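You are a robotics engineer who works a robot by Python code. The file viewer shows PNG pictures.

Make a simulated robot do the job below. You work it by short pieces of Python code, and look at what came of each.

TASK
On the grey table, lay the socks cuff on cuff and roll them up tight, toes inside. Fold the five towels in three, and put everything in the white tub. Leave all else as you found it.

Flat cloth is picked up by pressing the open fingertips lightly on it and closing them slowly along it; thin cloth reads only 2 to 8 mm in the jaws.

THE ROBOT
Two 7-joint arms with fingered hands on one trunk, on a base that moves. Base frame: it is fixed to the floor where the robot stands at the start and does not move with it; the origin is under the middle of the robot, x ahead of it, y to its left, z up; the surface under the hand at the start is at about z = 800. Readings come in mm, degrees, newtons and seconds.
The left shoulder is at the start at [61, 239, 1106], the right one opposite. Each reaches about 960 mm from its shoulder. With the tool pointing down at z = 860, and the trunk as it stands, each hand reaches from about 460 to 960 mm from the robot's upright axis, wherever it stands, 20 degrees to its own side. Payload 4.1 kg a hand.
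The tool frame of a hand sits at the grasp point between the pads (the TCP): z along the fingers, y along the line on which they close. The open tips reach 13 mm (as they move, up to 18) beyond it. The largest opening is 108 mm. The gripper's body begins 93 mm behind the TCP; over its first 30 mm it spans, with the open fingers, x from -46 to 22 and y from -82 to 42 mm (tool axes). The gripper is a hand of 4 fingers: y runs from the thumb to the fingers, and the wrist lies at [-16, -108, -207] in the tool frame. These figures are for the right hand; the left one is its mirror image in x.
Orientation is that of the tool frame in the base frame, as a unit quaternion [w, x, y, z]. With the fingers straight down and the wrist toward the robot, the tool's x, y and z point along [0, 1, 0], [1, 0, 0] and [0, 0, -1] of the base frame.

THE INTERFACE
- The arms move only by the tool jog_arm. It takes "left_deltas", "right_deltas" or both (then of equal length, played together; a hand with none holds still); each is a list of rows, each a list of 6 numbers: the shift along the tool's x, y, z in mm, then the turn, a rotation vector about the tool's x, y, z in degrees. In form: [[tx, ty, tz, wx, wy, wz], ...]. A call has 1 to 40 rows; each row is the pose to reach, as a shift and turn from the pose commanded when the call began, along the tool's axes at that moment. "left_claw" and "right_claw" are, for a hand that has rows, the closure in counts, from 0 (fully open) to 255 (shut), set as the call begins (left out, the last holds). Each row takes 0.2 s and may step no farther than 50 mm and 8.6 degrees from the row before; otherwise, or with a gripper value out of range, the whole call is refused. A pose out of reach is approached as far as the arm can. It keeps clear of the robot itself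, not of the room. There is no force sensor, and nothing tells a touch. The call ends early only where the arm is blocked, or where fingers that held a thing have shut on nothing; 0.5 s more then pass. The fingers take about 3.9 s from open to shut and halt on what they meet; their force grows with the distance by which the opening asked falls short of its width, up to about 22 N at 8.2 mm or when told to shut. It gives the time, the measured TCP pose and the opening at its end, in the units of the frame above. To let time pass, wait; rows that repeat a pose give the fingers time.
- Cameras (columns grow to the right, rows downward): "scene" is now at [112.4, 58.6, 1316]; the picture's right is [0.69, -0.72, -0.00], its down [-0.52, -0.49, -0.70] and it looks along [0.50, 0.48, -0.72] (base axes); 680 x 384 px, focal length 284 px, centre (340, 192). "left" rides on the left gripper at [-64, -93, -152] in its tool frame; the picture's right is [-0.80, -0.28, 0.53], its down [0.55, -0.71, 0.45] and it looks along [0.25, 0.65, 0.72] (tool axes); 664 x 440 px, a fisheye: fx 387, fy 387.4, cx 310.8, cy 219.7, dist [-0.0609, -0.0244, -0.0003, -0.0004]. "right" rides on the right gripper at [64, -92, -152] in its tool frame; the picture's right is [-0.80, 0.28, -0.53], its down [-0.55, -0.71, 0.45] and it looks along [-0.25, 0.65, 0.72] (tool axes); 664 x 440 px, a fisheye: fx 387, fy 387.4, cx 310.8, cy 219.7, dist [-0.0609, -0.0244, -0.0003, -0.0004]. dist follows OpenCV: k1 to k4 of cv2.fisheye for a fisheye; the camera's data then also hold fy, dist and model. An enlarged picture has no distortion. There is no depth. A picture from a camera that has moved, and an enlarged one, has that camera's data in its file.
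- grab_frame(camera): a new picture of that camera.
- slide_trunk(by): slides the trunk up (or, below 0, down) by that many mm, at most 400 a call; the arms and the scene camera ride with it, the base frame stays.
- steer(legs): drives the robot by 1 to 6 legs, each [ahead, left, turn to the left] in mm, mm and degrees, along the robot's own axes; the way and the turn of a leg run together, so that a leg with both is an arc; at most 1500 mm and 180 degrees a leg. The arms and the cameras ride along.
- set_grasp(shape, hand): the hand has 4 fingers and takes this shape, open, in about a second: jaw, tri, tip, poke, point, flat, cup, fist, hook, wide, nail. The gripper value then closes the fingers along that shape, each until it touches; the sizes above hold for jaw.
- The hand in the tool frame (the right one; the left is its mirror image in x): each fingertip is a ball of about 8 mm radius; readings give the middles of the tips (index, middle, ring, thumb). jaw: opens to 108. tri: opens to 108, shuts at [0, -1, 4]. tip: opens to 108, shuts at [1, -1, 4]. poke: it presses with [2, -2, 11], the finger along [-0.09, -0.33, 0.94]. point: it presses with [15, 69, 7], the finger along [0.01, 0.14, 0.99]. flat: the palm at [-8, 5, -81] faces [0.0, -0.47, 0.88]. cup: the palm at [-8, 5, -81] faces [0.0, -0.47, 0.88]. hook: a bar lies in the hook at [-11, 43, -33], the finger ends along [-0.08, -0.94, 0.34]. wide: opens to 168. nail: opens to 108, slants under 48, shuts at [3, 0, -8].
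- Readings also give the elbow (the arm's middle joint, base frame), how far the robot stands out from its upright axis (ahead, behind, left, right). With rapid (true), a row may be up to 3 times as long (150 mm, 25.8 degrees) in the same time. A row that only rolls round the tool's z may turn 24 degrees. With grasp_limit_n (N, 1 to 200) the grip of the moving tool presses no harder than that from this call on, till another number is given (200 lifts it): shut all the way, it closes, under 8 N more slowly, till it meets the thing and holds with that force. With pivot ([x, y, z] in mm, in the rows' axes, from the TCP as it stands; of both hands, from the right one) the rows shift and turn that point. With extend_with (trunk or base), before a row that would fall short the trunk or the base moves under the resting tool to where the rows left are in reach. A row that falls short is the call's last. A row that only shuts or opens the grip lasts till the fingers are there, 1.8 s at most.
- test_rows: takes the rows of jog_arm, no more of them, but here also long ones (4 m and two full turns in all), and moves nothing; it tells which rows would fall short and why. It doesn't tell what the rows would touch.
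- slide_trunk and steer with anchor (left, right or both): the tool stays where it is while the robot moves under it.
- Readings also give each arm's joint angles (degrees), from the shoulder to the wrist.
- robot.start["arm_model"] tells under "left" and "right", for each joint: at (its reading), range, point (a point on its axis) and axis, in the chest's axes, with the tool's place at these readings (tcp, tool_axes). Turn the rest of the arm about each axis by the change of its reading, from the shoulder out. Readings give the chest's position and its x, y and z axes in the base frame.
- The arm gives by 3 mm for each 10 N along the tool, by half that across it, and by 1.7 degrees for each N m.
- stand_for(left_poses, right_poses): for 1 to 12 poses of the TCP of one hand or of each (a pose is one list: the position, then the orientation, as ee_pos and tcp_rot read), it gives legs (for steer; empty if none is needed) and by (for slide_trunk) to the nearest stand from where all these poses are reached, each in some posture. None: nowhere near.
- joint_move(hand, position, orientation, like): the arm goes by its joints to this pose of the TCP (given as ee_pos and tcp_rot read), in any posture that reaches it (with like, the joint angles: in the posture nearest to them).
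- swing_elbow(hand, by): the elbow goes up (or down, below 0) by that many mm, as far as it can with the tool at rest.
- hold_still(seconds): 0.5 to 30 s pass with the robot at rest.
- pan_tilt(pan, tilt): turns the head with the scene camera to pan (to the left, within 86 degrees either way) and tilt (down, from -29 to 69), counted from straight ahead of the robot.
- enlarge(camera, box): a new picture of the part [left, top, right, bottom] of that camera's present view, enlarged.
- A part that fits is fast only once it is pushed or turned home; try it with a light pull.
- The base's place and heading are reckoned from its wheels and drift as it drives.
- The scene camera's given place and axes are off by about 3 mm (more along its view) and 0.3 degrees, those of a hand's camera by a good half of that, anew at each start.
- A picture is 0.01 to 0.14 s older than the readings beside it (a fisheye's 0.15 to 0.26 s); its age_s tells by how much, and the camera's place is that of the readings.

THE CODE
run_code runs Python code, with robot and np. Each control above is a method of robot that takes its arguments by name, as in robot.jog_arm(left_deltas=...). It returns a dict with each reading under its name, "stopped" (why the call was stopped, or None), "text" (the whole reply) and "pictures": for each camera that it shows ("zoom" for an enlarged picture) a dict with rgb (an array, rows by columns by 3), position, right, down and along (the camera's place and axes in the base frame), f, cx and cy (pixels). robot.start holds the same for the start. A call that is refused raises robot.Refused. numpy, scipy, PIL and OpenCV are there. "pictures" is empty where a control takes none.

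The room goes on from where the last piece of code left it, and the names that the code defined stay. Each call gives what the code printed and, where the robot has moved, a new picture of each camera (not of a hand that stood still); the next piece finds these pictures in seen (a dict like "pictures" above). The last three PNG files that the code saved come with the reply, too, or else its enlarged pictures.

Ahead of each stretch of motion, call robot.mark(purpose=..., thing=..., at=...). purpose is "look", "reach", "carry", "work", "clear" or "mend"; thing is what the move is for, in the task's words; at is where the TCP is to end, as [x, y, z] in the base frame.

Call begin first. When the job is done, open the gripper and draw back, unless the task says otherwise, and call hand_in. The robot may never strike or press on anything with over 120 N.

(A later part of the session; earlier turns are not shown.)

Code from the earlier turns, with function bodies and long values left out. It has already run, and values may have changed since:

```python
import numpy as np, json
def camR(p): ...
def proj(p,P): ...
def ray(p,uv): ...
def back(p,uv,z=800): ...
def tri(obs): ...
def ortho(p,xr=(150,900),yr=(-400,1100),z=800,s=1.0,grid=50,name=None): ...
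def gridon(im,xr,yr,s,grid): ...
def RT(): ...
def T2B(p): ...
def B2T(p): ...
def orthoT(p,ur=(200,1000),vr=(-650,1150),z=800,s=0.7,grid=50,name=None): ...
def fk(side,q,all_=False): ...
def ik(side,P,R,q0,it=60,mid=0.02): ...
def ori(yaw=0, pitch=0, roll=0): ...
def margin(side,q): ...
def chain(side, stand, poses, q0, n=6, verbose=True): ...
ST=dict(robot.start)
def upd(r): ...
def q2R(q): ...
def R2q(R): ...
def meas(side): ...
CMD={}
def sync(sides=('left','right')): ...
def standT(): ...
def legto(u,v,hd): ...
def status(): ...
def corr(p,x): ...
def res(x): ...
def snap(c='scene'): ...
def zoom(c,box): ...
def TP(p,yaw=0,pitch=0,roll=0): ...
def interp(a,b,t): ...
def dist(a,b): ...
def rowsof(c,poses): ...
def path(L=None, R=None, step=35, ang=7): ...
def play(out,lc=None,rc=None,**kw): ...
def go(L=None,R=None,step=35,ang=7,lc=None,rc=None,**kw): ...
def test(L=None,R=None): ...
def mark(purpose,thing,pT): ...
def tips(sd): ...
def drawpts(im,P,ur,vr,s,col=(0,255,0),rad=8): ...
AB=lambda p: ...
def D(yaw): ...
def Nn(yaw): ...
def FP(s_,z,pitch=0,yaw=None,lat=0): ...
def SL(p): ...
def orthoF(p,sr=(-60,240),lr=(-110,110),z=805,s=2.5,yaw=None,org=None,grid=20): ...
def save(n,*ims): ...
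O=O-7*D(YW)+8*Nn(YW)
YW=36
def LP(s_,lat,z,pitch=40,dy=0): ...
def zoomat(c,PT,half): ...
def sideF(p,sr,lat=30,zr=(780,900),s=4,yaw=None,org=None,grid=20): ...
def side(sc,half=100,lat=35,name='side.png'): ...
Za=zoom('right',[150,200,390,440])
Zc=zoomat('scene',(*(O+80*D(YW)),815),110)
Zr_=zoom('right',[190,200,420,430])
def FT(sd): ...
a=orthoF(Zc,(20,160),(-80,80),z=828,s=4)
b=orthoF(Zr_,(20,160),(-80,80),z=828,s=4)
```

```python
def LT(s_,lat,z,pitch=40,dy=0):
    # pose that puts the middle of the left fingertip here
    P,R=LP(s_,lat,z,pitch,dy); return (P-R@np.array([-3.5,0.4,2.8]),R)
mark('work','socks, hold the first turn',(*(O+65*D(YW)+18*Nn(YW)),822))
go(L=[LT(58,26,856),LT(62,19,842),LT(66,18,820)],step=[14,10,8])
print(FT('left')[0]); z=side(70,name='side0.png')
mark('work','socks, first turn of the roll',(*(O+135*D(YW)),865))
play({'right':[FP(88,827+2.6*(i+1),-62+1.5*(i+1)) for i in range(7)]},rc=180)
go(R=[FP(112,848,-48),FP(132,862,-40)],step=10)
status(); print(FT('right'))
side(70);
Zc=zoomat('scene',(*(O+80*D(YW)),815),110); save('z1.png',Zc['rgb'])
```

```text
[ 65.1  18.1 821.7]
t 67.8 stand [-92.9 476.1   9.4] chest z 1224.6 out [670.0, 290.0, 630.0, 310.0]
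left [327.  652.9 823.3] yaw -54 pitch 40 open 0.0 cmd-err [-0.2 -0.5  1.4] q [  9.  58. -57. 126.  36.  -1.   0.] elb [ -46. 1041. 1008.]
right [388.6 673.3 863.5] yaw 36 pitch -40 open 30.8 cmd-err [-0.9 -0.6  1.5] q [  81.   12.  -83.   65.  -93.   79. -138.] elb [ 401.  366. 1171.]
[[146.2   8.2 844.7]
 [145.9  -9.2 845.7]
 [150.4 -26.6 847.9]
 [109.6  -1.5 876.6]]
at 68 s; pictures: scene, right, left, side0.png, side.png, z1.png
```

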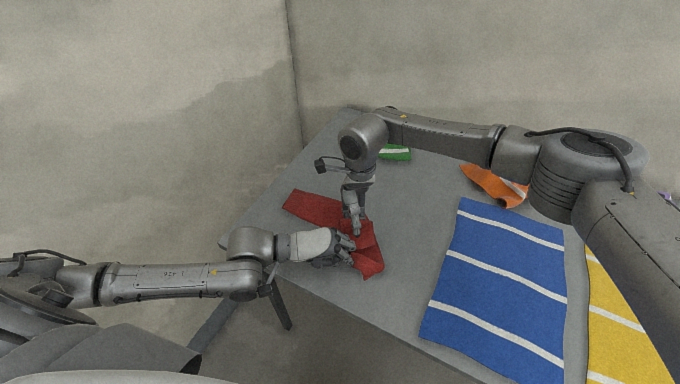

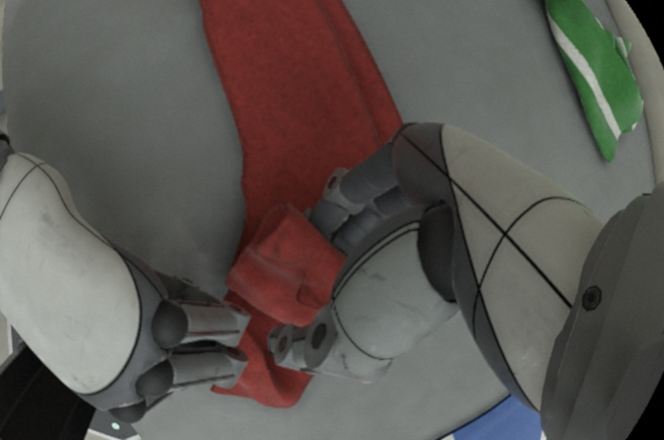

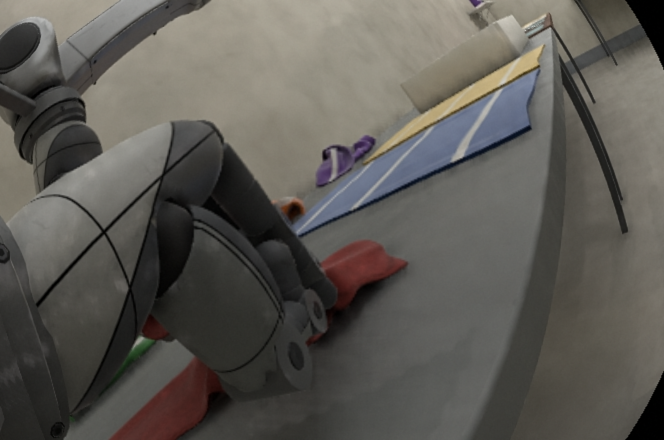

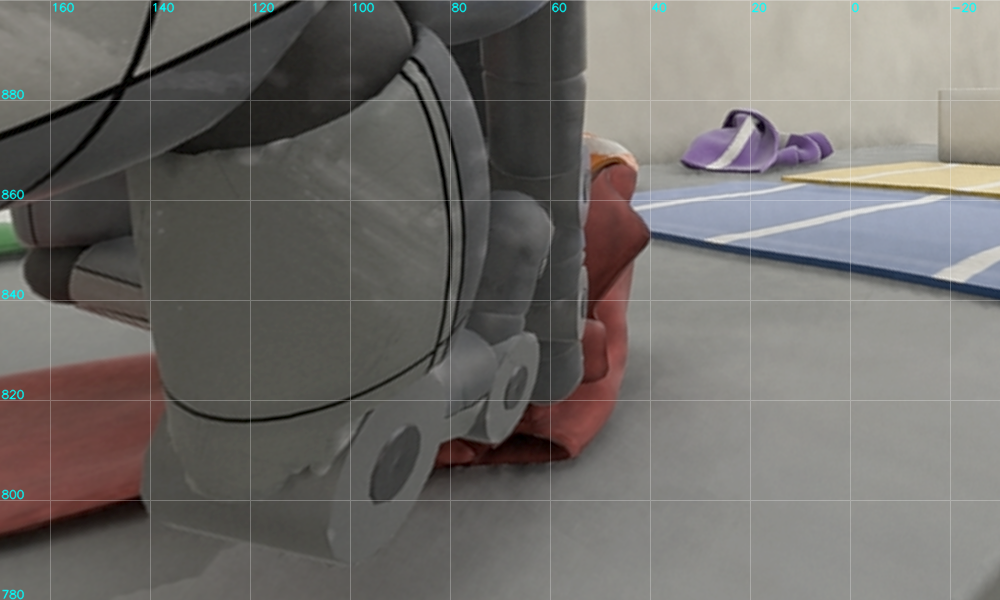

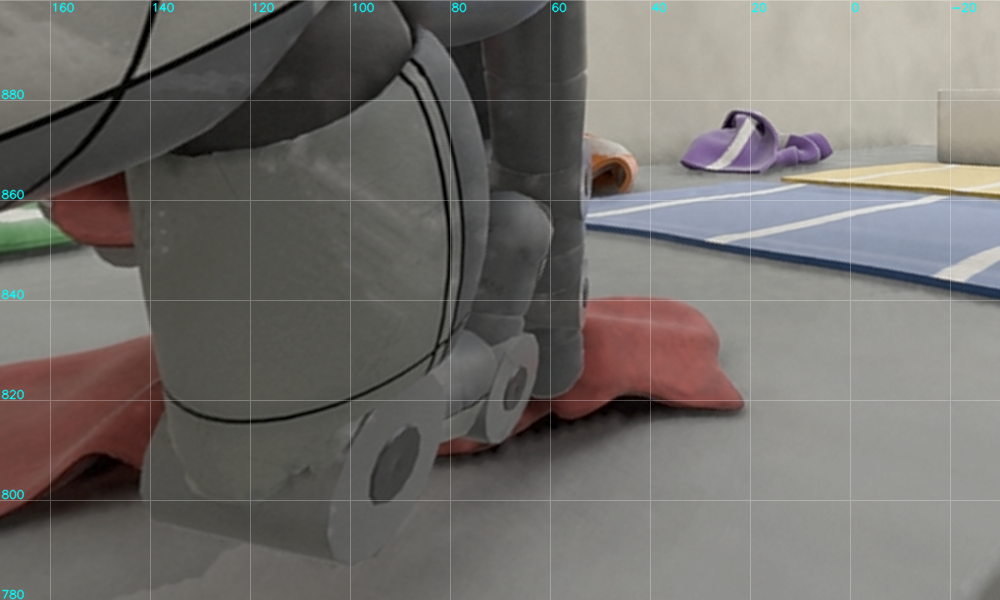

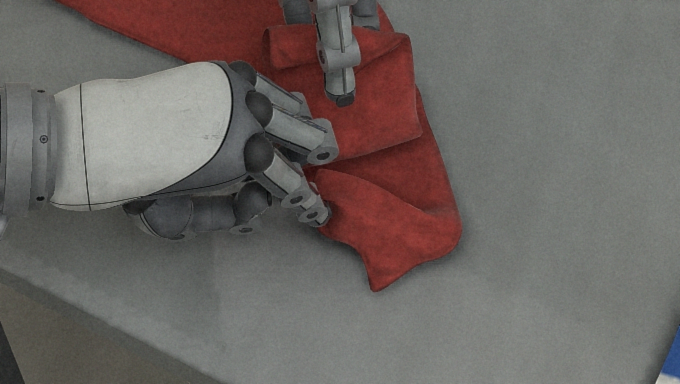

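```python
Za=zoom('right',[215,170,385,340]); Zb=zoomat('scene',(*(O+140*D(YW)),850),60)
def br(im,g=0.7): return np.clip((im/255.)**g*255,0,255).astype(np.uint8)
save('z1.png',br(Za['rgb'])); save('z2.png',br(Zb['rgb']))
print(ST['right_fingertips'])
```

```text
[[8.1, 23.8, 4.6], [-9.3, 22.9, 4.1], [-26.7, 24.9, -0.5], [-1.6, -24.8, 3.6]]
at 68 s; pictures: z1.png, z2.png
```

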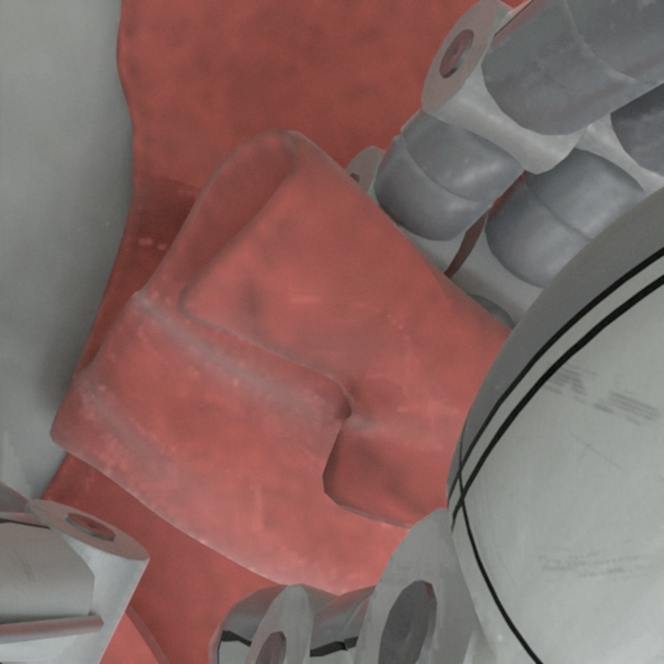

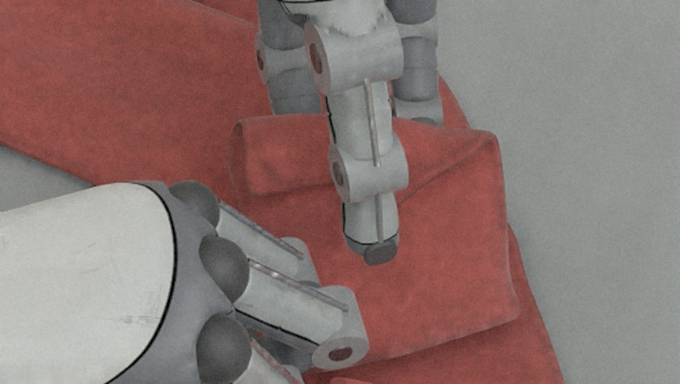

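```python
mark('mend','upper sock toe',(*(O+265*D(YW)-25*Nn(YW)),818))
play({'right':[CMD['right']]*4},rc=255,grasp_limit_n=8)
print(ST['right_opening'])
go(L=[LT(66,30,850),LT(60,80,870),LT(55,115,875),LT(55,115,875)],R=[FP(150,868,-34,lat=-3),FP(200,870,-20,lat=-12),FP(250,845,-8,lat=-22),FP(268,820,0,lat=-25)],step=[14,25,25,14])
status()
Zc=zoomat('scene',(*(O+150*D(YW)),815),220); save('z1.png',Zc['rgb'])
save('o1.png',orthoF(Zc,(-40,360),(-140,140),z=806,s=2),orthoF(snap('right'),(-40,360),(-140,140),z=806,s=2))
```

```text
0.0
t 73.7 stand [-92.9 476.1   9.4] chest z 1224.4 out [690.0, 290.0, 690.0, 310.0]
left [261.  724.2 877.9] yaw -54 pitch 40 open 0.0 cmd-err [-0.2 -1.2  1. ] q [  0.  78. -53. 135.  36.  10.   3.] elb [-101. 1090. 1118.]
right [513.2 732.3 821. ] yaw 36 pitch -0 open 0.0 cmd-err [-1.  -1.2  1. ] q [  79.   15.  -86.   69. -129.   50. -120.] elb [ 404.  347. 1160.]
at 74 s; pictures: scene, right, left, z1.png, o1.png
```

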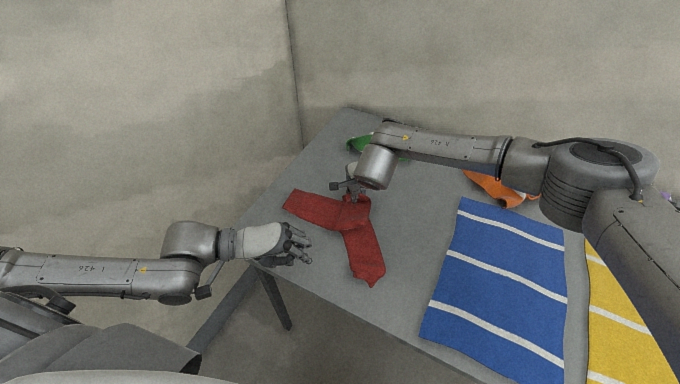

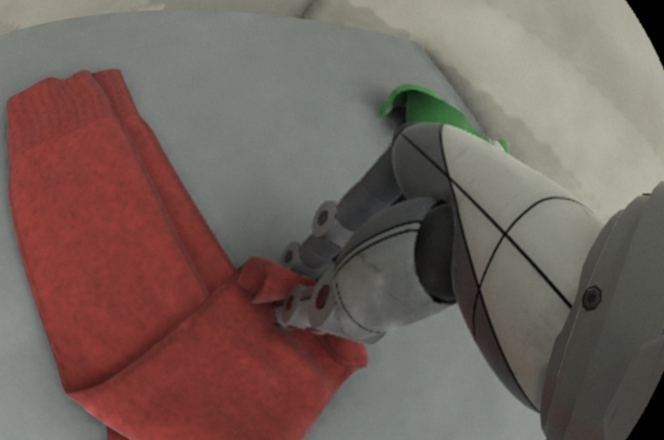

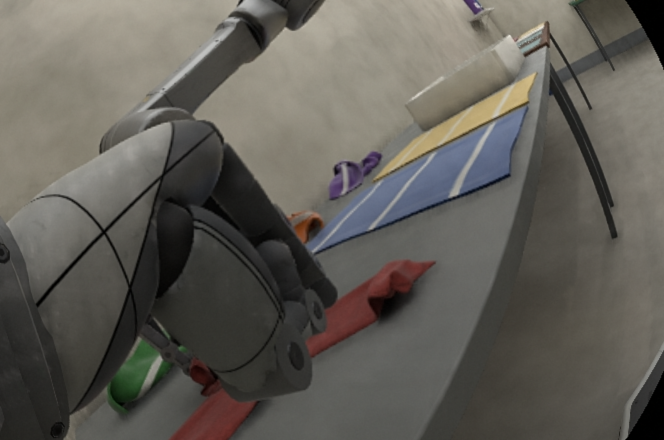

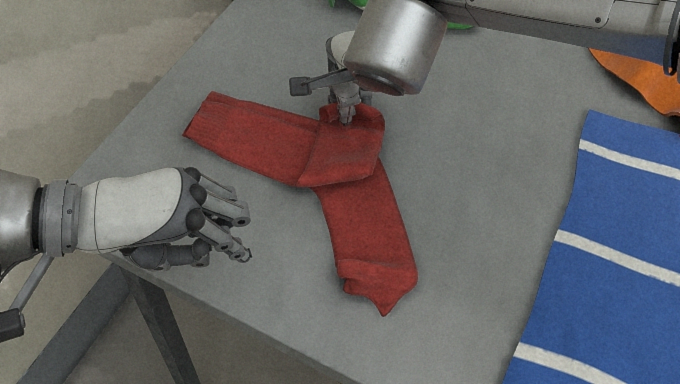

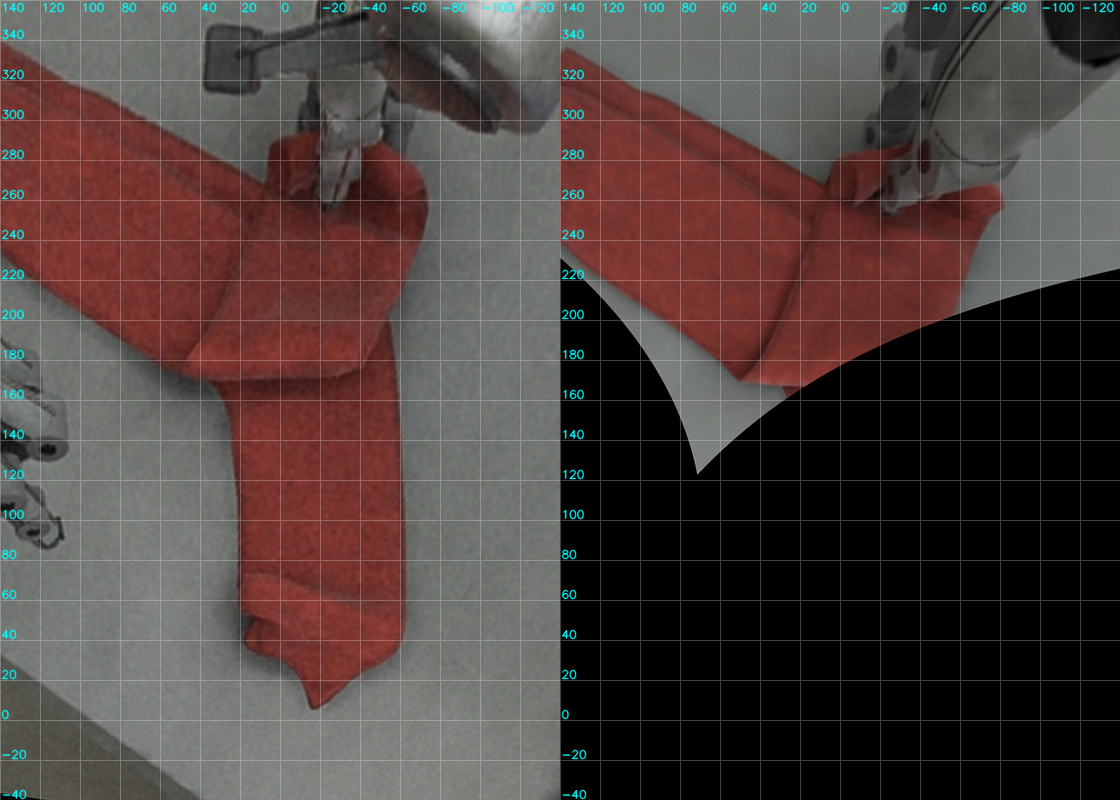

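```python
mark('mend','upper sock toe',(*(O+345*D(YW)-25*Nn(YW)),850))
test(R=[FP(335,822,8,lat=-25),FP(345,850,8,lat=-25)])
play({'right':[FP(268+2.8*(i+1),820,i,lat=-25) for i in range(8)]},rc=165)
go(R=[FP(335,821,8,lat=-25),FP(345,850,8,lat=-25),FP(290,890,0,lat=-25)],step=[10,14,30])
status()
Zc=zoomat('scene',(*(O+170*D(YW)),815),220); save('z1.png',Zc['rgb'])
save('o1.png',orthoF(Zc,(-20,380),(-140,140),z=806,s=2),orthoF(snap('right'),(-20,380),(-140,140),z=806,s=2))
```

```text
every row is in reach
right fingertips at the last pose, as now bent (base frame): [[335.0, 917.0, 847.0], [352.0, 906.0, 846.0], [360.0, 890.0, 851.0], [333.0, 900.0, 845.0]]
t 78.4 stand [-92.9 476.1   9.4] chest z 1224.4 out [730.0, 290.0, 690.0, 300.0]
left [261.  724.1 878. ] yaw -54 pitch 40 open 0.0 cmd-err [-0.3 -1.3  1.1] q [  0.  78. -53. 135.  36.  10.   3.] elb [-101. 1090. 1118.]
right [531.5 744.9 891.2] yaw 36 pitch 0 open 37.6 cmd-err [-0.6 -1.5  1.2] q [  85.   16.  -84.   69. -122.   53. -124.] elb [ 410.  352. 1204.]
at 78 s; pictures: scene, right, z1.png, o1.png
```

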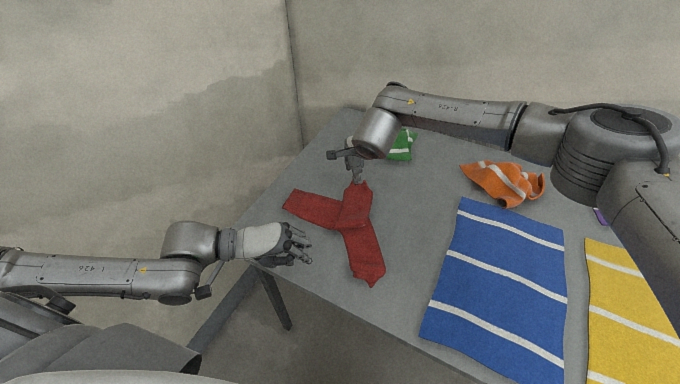

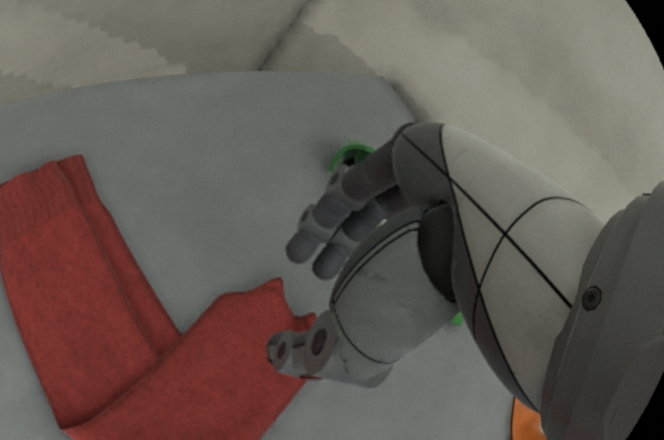

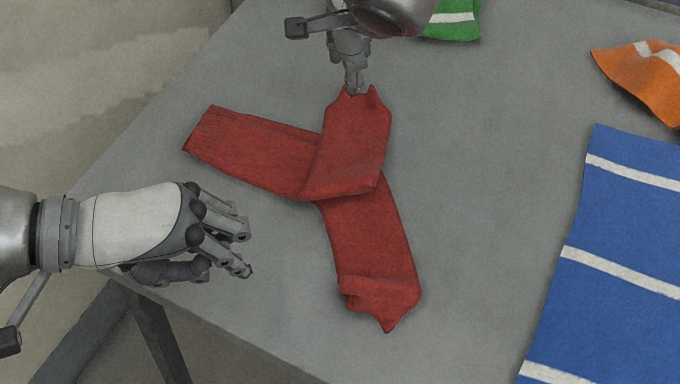

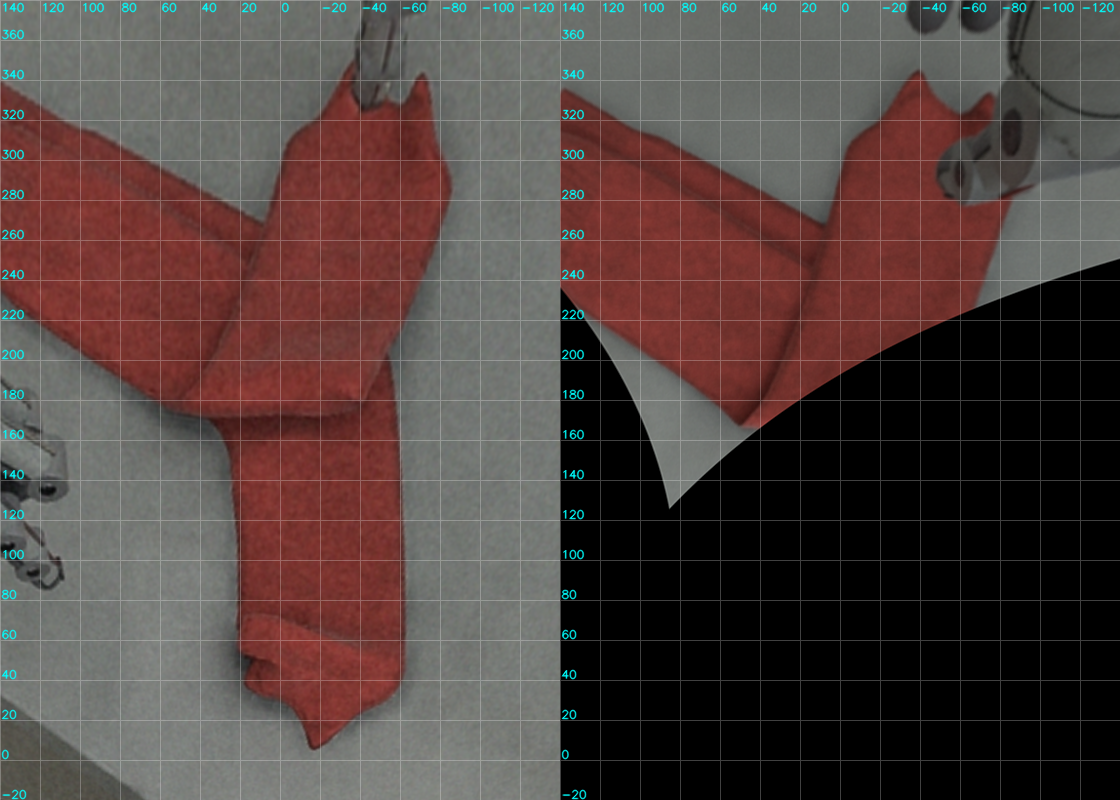

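```python
mark('mend','lower sock toe',(*(O+50*D(YW)-12*Nn(YW)),813))
go(R=[FP(90,870,0,lat=-14),FP(50,835,2,lat=-12),FP(50,813,2,lat=-12)],step=[40,22,8])
play({'right':[FP(50+2.5*(i+1),812.5,2,lat=-12) for i in range(7)]+[FP(67.5,812.5,2,lat=-12)]},rc=255,grasp_limit_n=8)
status(); print(FT('right'))
side(60);
```

```text
t 83.3 stand [-92.8 476.1   9.4] chest z 1224.6 out [540.0, 290.0, 680.0, 350.0]
left [260.9 724.1 877.9] yaw -54 pitch 40 open 0.0 cmd-err [-0.4 -1.2  1. ] q [  0.  78. -53. 135.  36.  10.   3.] elb [-101. 1091. 1118.]
right [343.7 625.1 815.5] yaw 36 pitch 2 open 0.0 cmd-err [-0.7 -1.1  3. ] q [  75.   24.  -92.  114. -150.   73.  -88.] elb [ 412.  276. 1152.]
[[ 74.7  -3.2 811.6]
 [ 71.5 -21.6 810.9]
 [ 67.5 -40.  815.4]
 [ 54.1 -12.  811.3]]
at 84 s; pictures: scene, right, side.png
```

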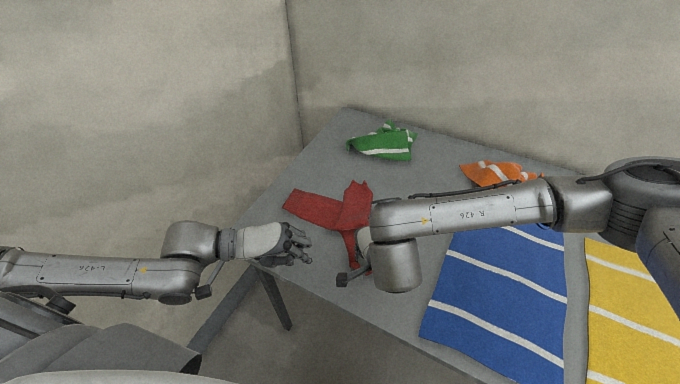

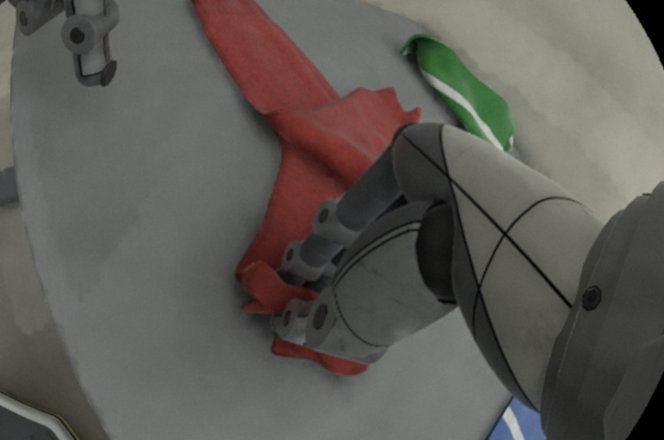

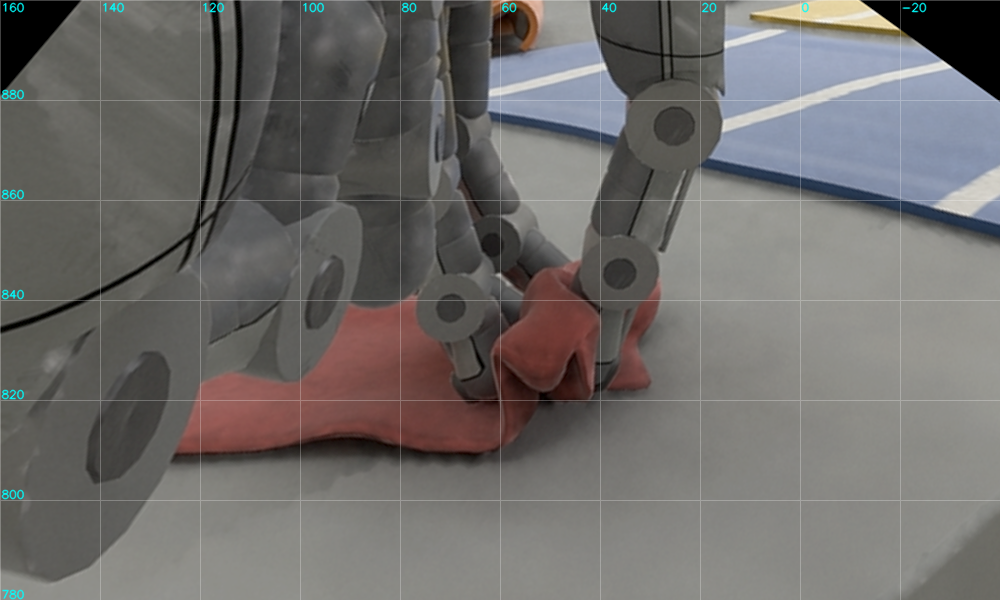

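```python
mark('mend','lower sock toe',(*(O+245*D(YW)-30*Nn(YW)),824))
go(R=[FP(85,845,0,lat=-12),FP(140,885,-8,lat=-14),FP(200,870,-8,lat=-22,yaw=30),FP(243,826,0,lat=-30,yaw=26)],step=[16,22,22,16])
save('z0.png',zoomat('scene',(*(O+220*D(YW)),815),150)['rgb'])
play({'right':[FP(243+2.8*(i+1),824,i,lat=-30-0.5*i,yaw=26) for i in range(8)]},rc=165)
go(R=[FP(325,823,8,lat=-44,yaw=26),FP(335,850,8,lat=-46,yaw=26),FP(290,880,2,lat=-38,yaw=26)],step=[10,14,25])
status()
Zc=zoomat('scene',(*(O+220*D(YW)),815),150); save('z1.png',Zc['rgb'])
save('o1.png',orthoF(Zc,(100,380),(-140,140),z=808,s=2.5),orthoF(snap('right'),(100,380),(-140,140),z=808,s=2.5))
```

```text
t 92.8 stand [-92.9 476.1   9.4] chest z 1224.4 out [730.0, 290.0, 690.0, 300.0]
left [261.  724.3 877.9] yaw -54 pitch 40 open 0.0 cmd-err [-0.3 -1.   1. ] q [  0.  78. -53. 135.  36.  10.   3.] elb [-101. 1090. 1118.]
right [539.  734.9 880.6] yaw 26 pitch 2 open 38.2 cmd-err [-0.7 -1.1  0.6] q [  85.   16.  -85.   70. -129.   58. -110.] elb [ 409.  355. 1200.]
at 93 s; pictures: scene, right, z0.png, z1.png, o1.png
```

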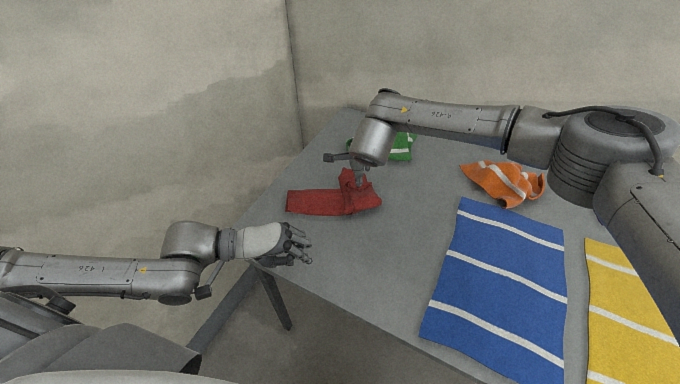

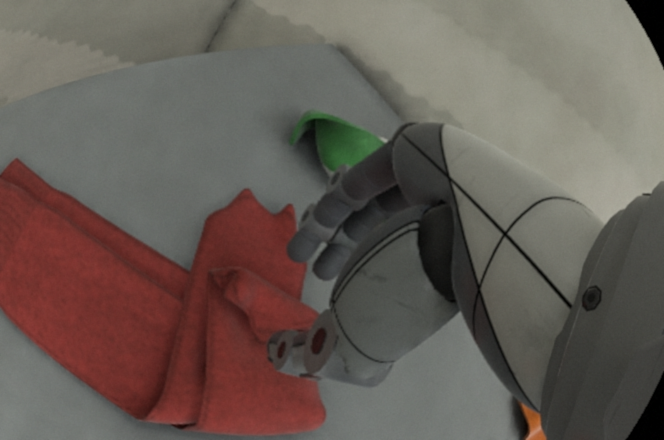

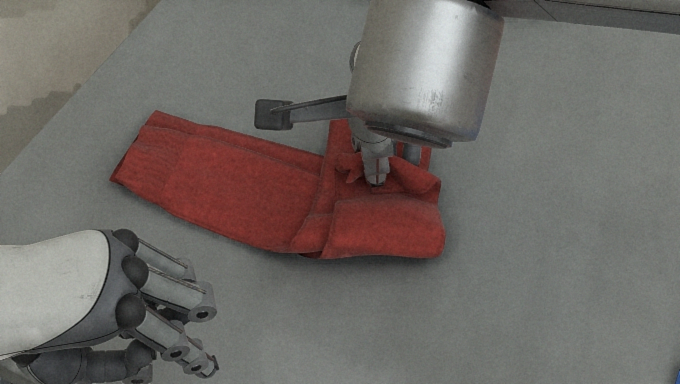

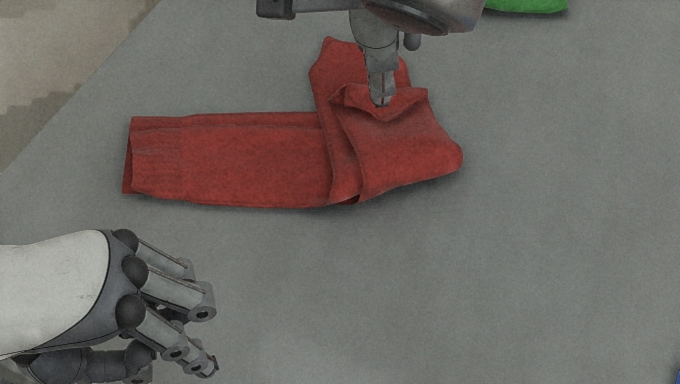

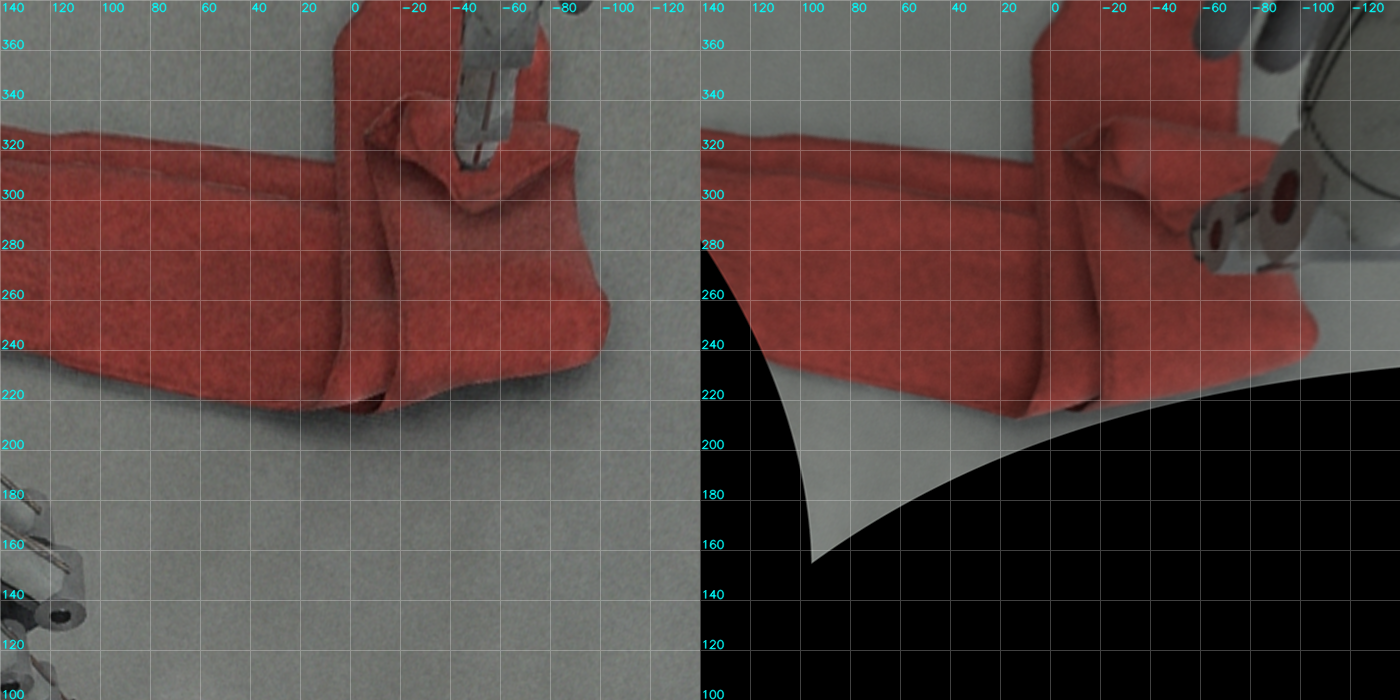

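```python
R_=zoom('right',[130,150,400,440])
a=orthoF(Zc,(180,440),(-130,70),z=806,s=3); b=orthoF(R_,(180,440),(-130,70),z=806,s=3)
save('o1.png',a,b)
S=zoom('scene',[250,135,430,310]); orthoT(S,ur=(230,730),vr=(480,1000),z=806,s=1.6,name='o2.png')
save('z1.png',br(R_['rgb']))
```

```text
at 93 s; pictures: o1.png, o2.png, z1.png
```

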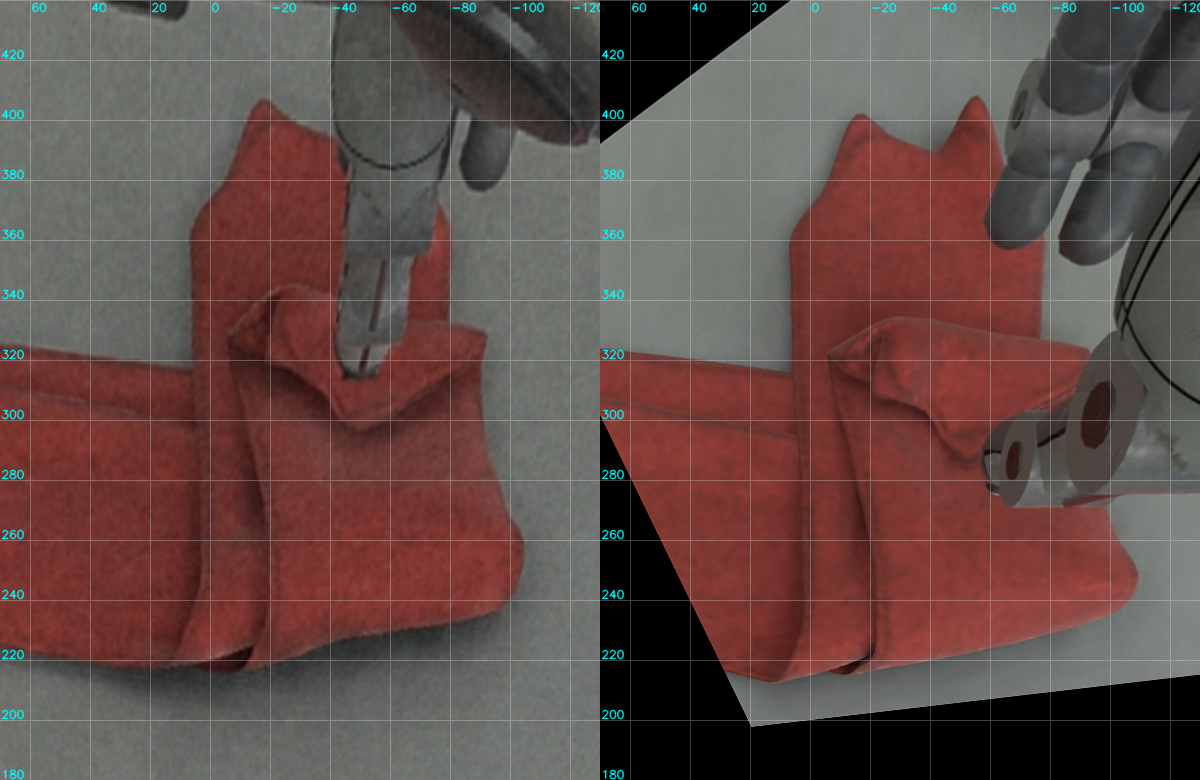

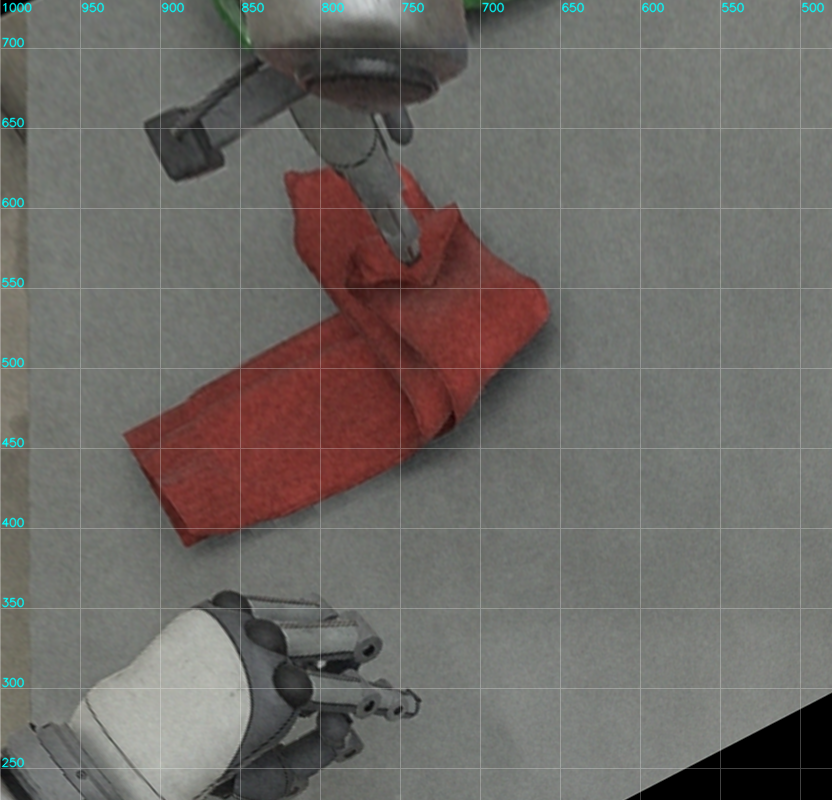

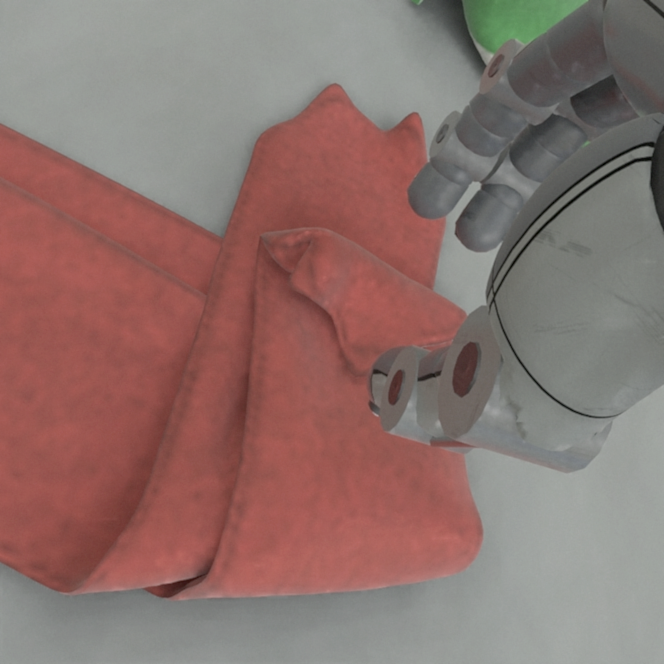

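```python
test(R=[FP(368,840,2,lat=-38),FP(368,812,2,lat=-38),FP(355,812,2,lat=-38),FP(320,900,5,lat=-45),FP(230,965,5,lat=-60,yaw=50),FP(140,900,5,lat=-90,yaw=60),FP(105,820,0,lat=-105,yaw=65)]);
```

```text
every row is in reach
right fingertips at the last pose, as now bent (base frame): [[251.0, 696.0, 817.0], [268.0, 692.0, 817.0], [286.0, 690.0, 821.0], [252.0, 641.0, 818.0]]
at 93 s; pictures: scene
```

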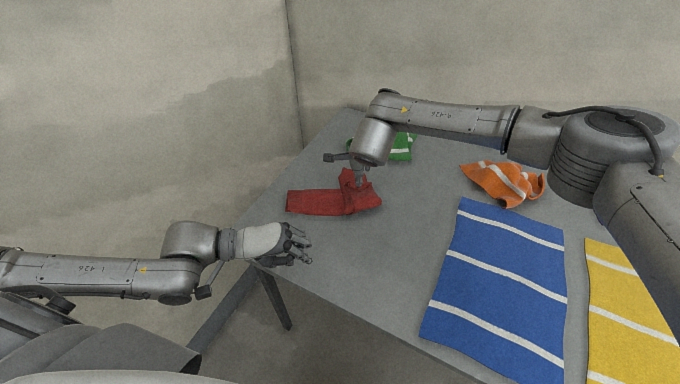

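```python
mark('mend','socks, feet back flat',(430,580,850))
go(R=[FP(368,842,2,lat=-38),FP(368,812.5,2,lat=-38)],step=[25,10],rc=178)
play({'right':[FP(368-2.6*(i+1),812.5,2,lat=-38) for i in range(6)]+[FP(352,812.5,2,lat=-38)]},rc=255,grasp_limit_n=5)
print(ST['right_opening'],FT('right'))
go(R=[FP(345,845,2,lat=-39),FP(305,900,2,lat=-44,yaw=40),FP(235,928,2,lat=-55,yaw=46),FP(165,905,2,lat=-76,yaw=54),FP(128,865,2,lat=-92,yaw=58)],step=[16,25,25,25,22])
status()
S=zoom('scene',[250,135,430,310]); save('z1.png',br(S['rgb'],.85))
```

```text
0.0 [[355.5 -28.3 810.9]
 [354.7 -48.8 809.6]
 [351.8 -64.7 814.2]
 [341.5 -37.9 810.5]]
t 100.3 stand [-92.8 476.1   9.4] chest z 1224.4 out [600.0, 290.0, 680.0, 440.0]
left [261.  724.4 878.3] yaw -54 pitch 40 open 0.0 cmd-err [-0.3 -0.9  1.4] q [  0.  78. -53. 135.  36.  11.   3.] elb [-101. 1091. 1119.]
right [439.  595.5 866.3] yaw 58 pitch 2 open 0.0 cmd-err [-1.4 -1.6  1.3] q [  77.   40.  -88.  104. -129.   42. -132.] elb [ 412.  181. 1202.]
at 100 s; pictures: scene, right, z1.png
```

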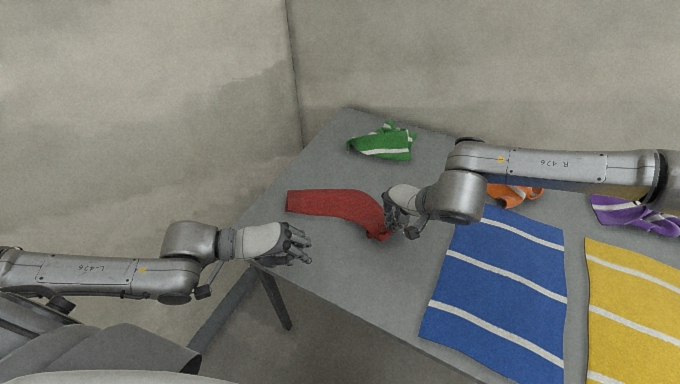

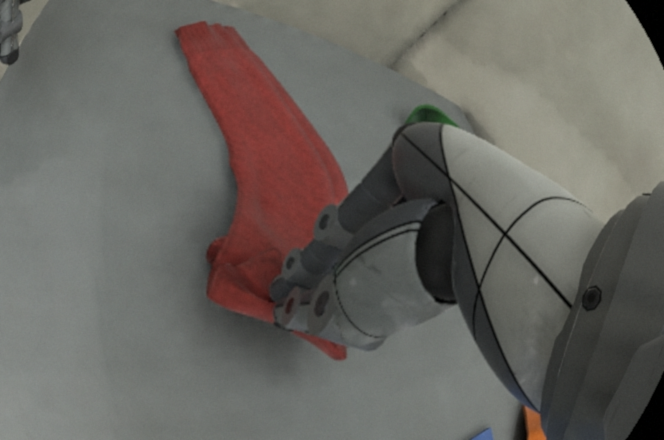

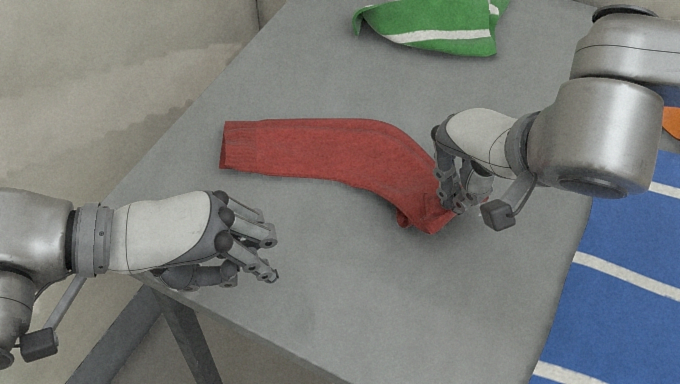

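```python
O=np.array([403.,540.]); YW=56
mark('mend','socks, feet back flat',(*(O+42*D(YW)),822))
go(R=[FP(42,824,2,lat=2)],L=[LP(105,125,872)],step=[16])
status()
side(70,half=110,lat=40);
R_=zoom('right',[130,170,400,440]); save('z1.png',br(R_['rgb']))
Zc=zoomat('scene',(*(O+80*D(YW)),815),130); save('o1.png',orthoF(Zc,(-30,230),(-110,110),z=808,s=2.5),orthoF(R_,(-30,230),(-110,110),z=808,s=2.5))
```

```text
t 102.5 stand [-92.9 476.1   9.4] chest z 1224.6 out [580.0, 290.0, 560.0, 460.0]
left [357.7 695.4 873.3] yaw -34 pitch 40 open 0.0 cmd-err [-0.3 -1.5  1.3] q [ -9.  41. -30. 133.  26. -24.   4.] elb [-129.  954.  925.]
right [424.  574.2 824.7] yaw 56 pitch 2 open 0.0 cmd-err [-0.8 -1.8  0.7] q [  72.   41.  -88.  106. -138.   44. -127.] elb [ 403.  166. 1167.]
at 103 s; pictures: scene, right, left, side.png, z1.png, o1.png
```

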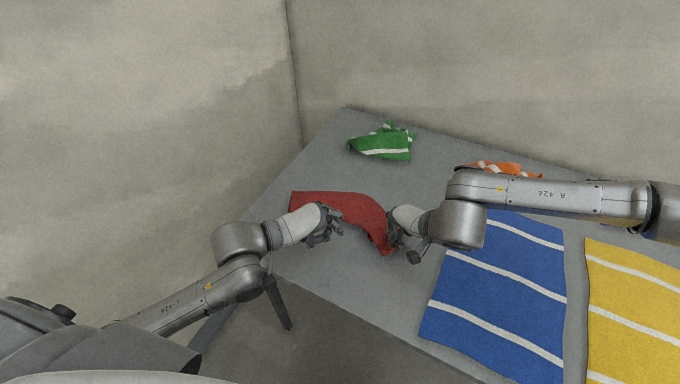

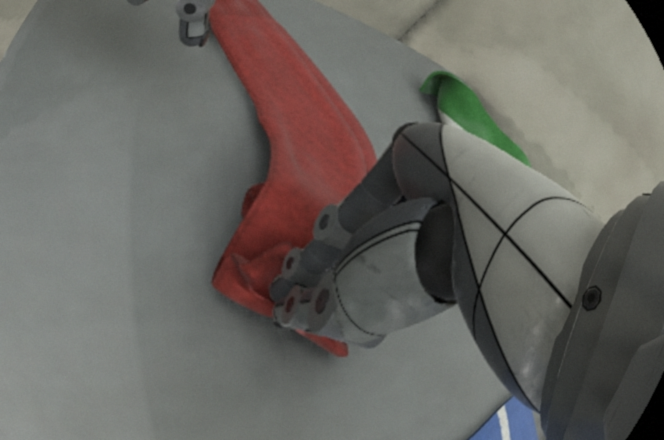

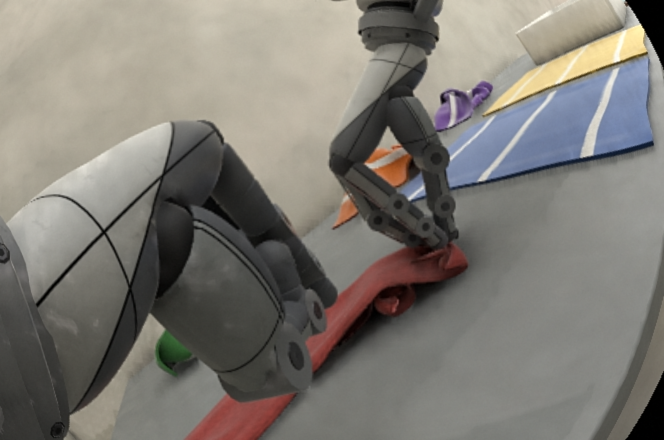

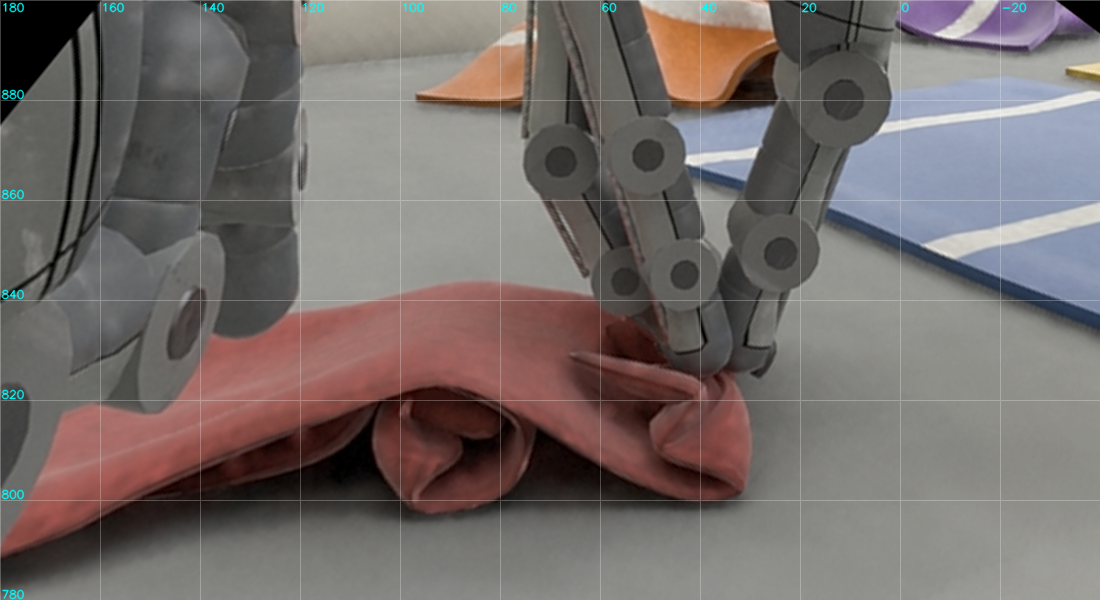

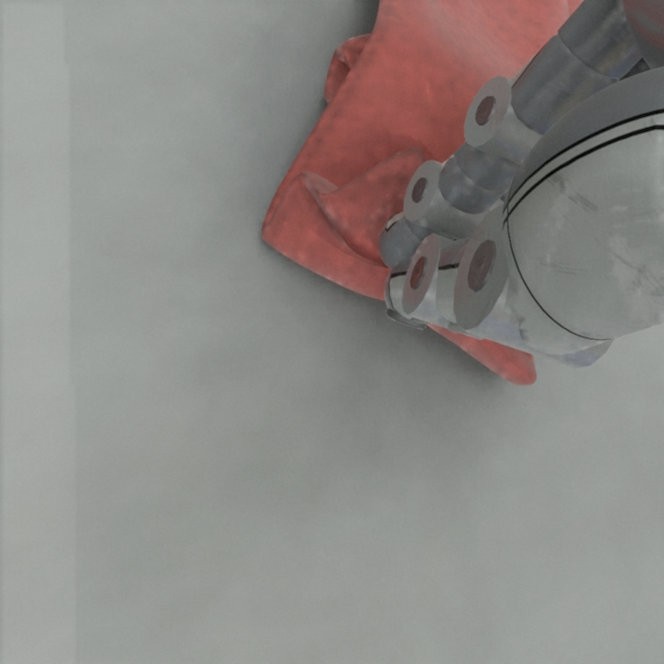

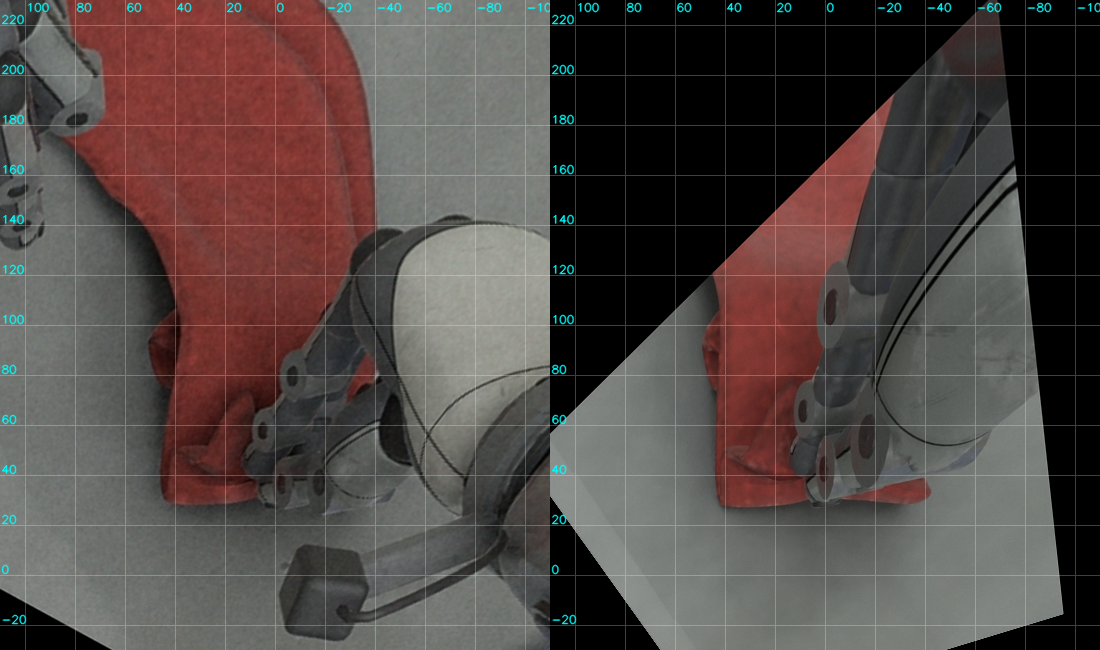

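```python
mark('work','socks, upper toe',(*(O-30*D(YW)),820))
go(L=[LT(138,55,850),LT(140,28,830),LT(140,26,810)],R=[FP(38,822,2,lat=2),FP(33,820,2,lat=2),FP(30,819,2,lat=2)],step=[25,18,8])
play({'right':[FP(30-2.8*(i+1),819,2-i*0.8,lat=2) for i in range(7)]},rc=175)
side(50,half=110,lat=40,name='side0.png')
go(R=[FP(-25,819.5,-4,lat=2),FP(-30,845,0,lat=2)],step=[9,13])
status()
side(50,half=110,lat=40);
R_=zoom('right',[130,120,400,390]); save('z1.png',br(R_['rgb']))
```

```text
t 108.9 stand [-92.9 476.1   9.4] chest z 1224.6 out [610.0, 290.0, 520.0, 510.0]
left [460.  673.8 813.4] yaw -34 pitch 40 open 0.0 cmd-err [ 0.1 -0.9  1.5] q [  5.  34. -36. 113.  29. -18.   1.] elb [-33. 926. 899.]
right [384.  514.5 846. ] yaw 56 pitch -0 open 33.8 cmd-err [-0.6 -1.8  1. ] q [  72.   49.  -88.  119. -138.   48. -124.] elb [ 391.  115. 1189.]
at 109 s; pictures: scene, right, left, side0.png, side.png, z1.png
```

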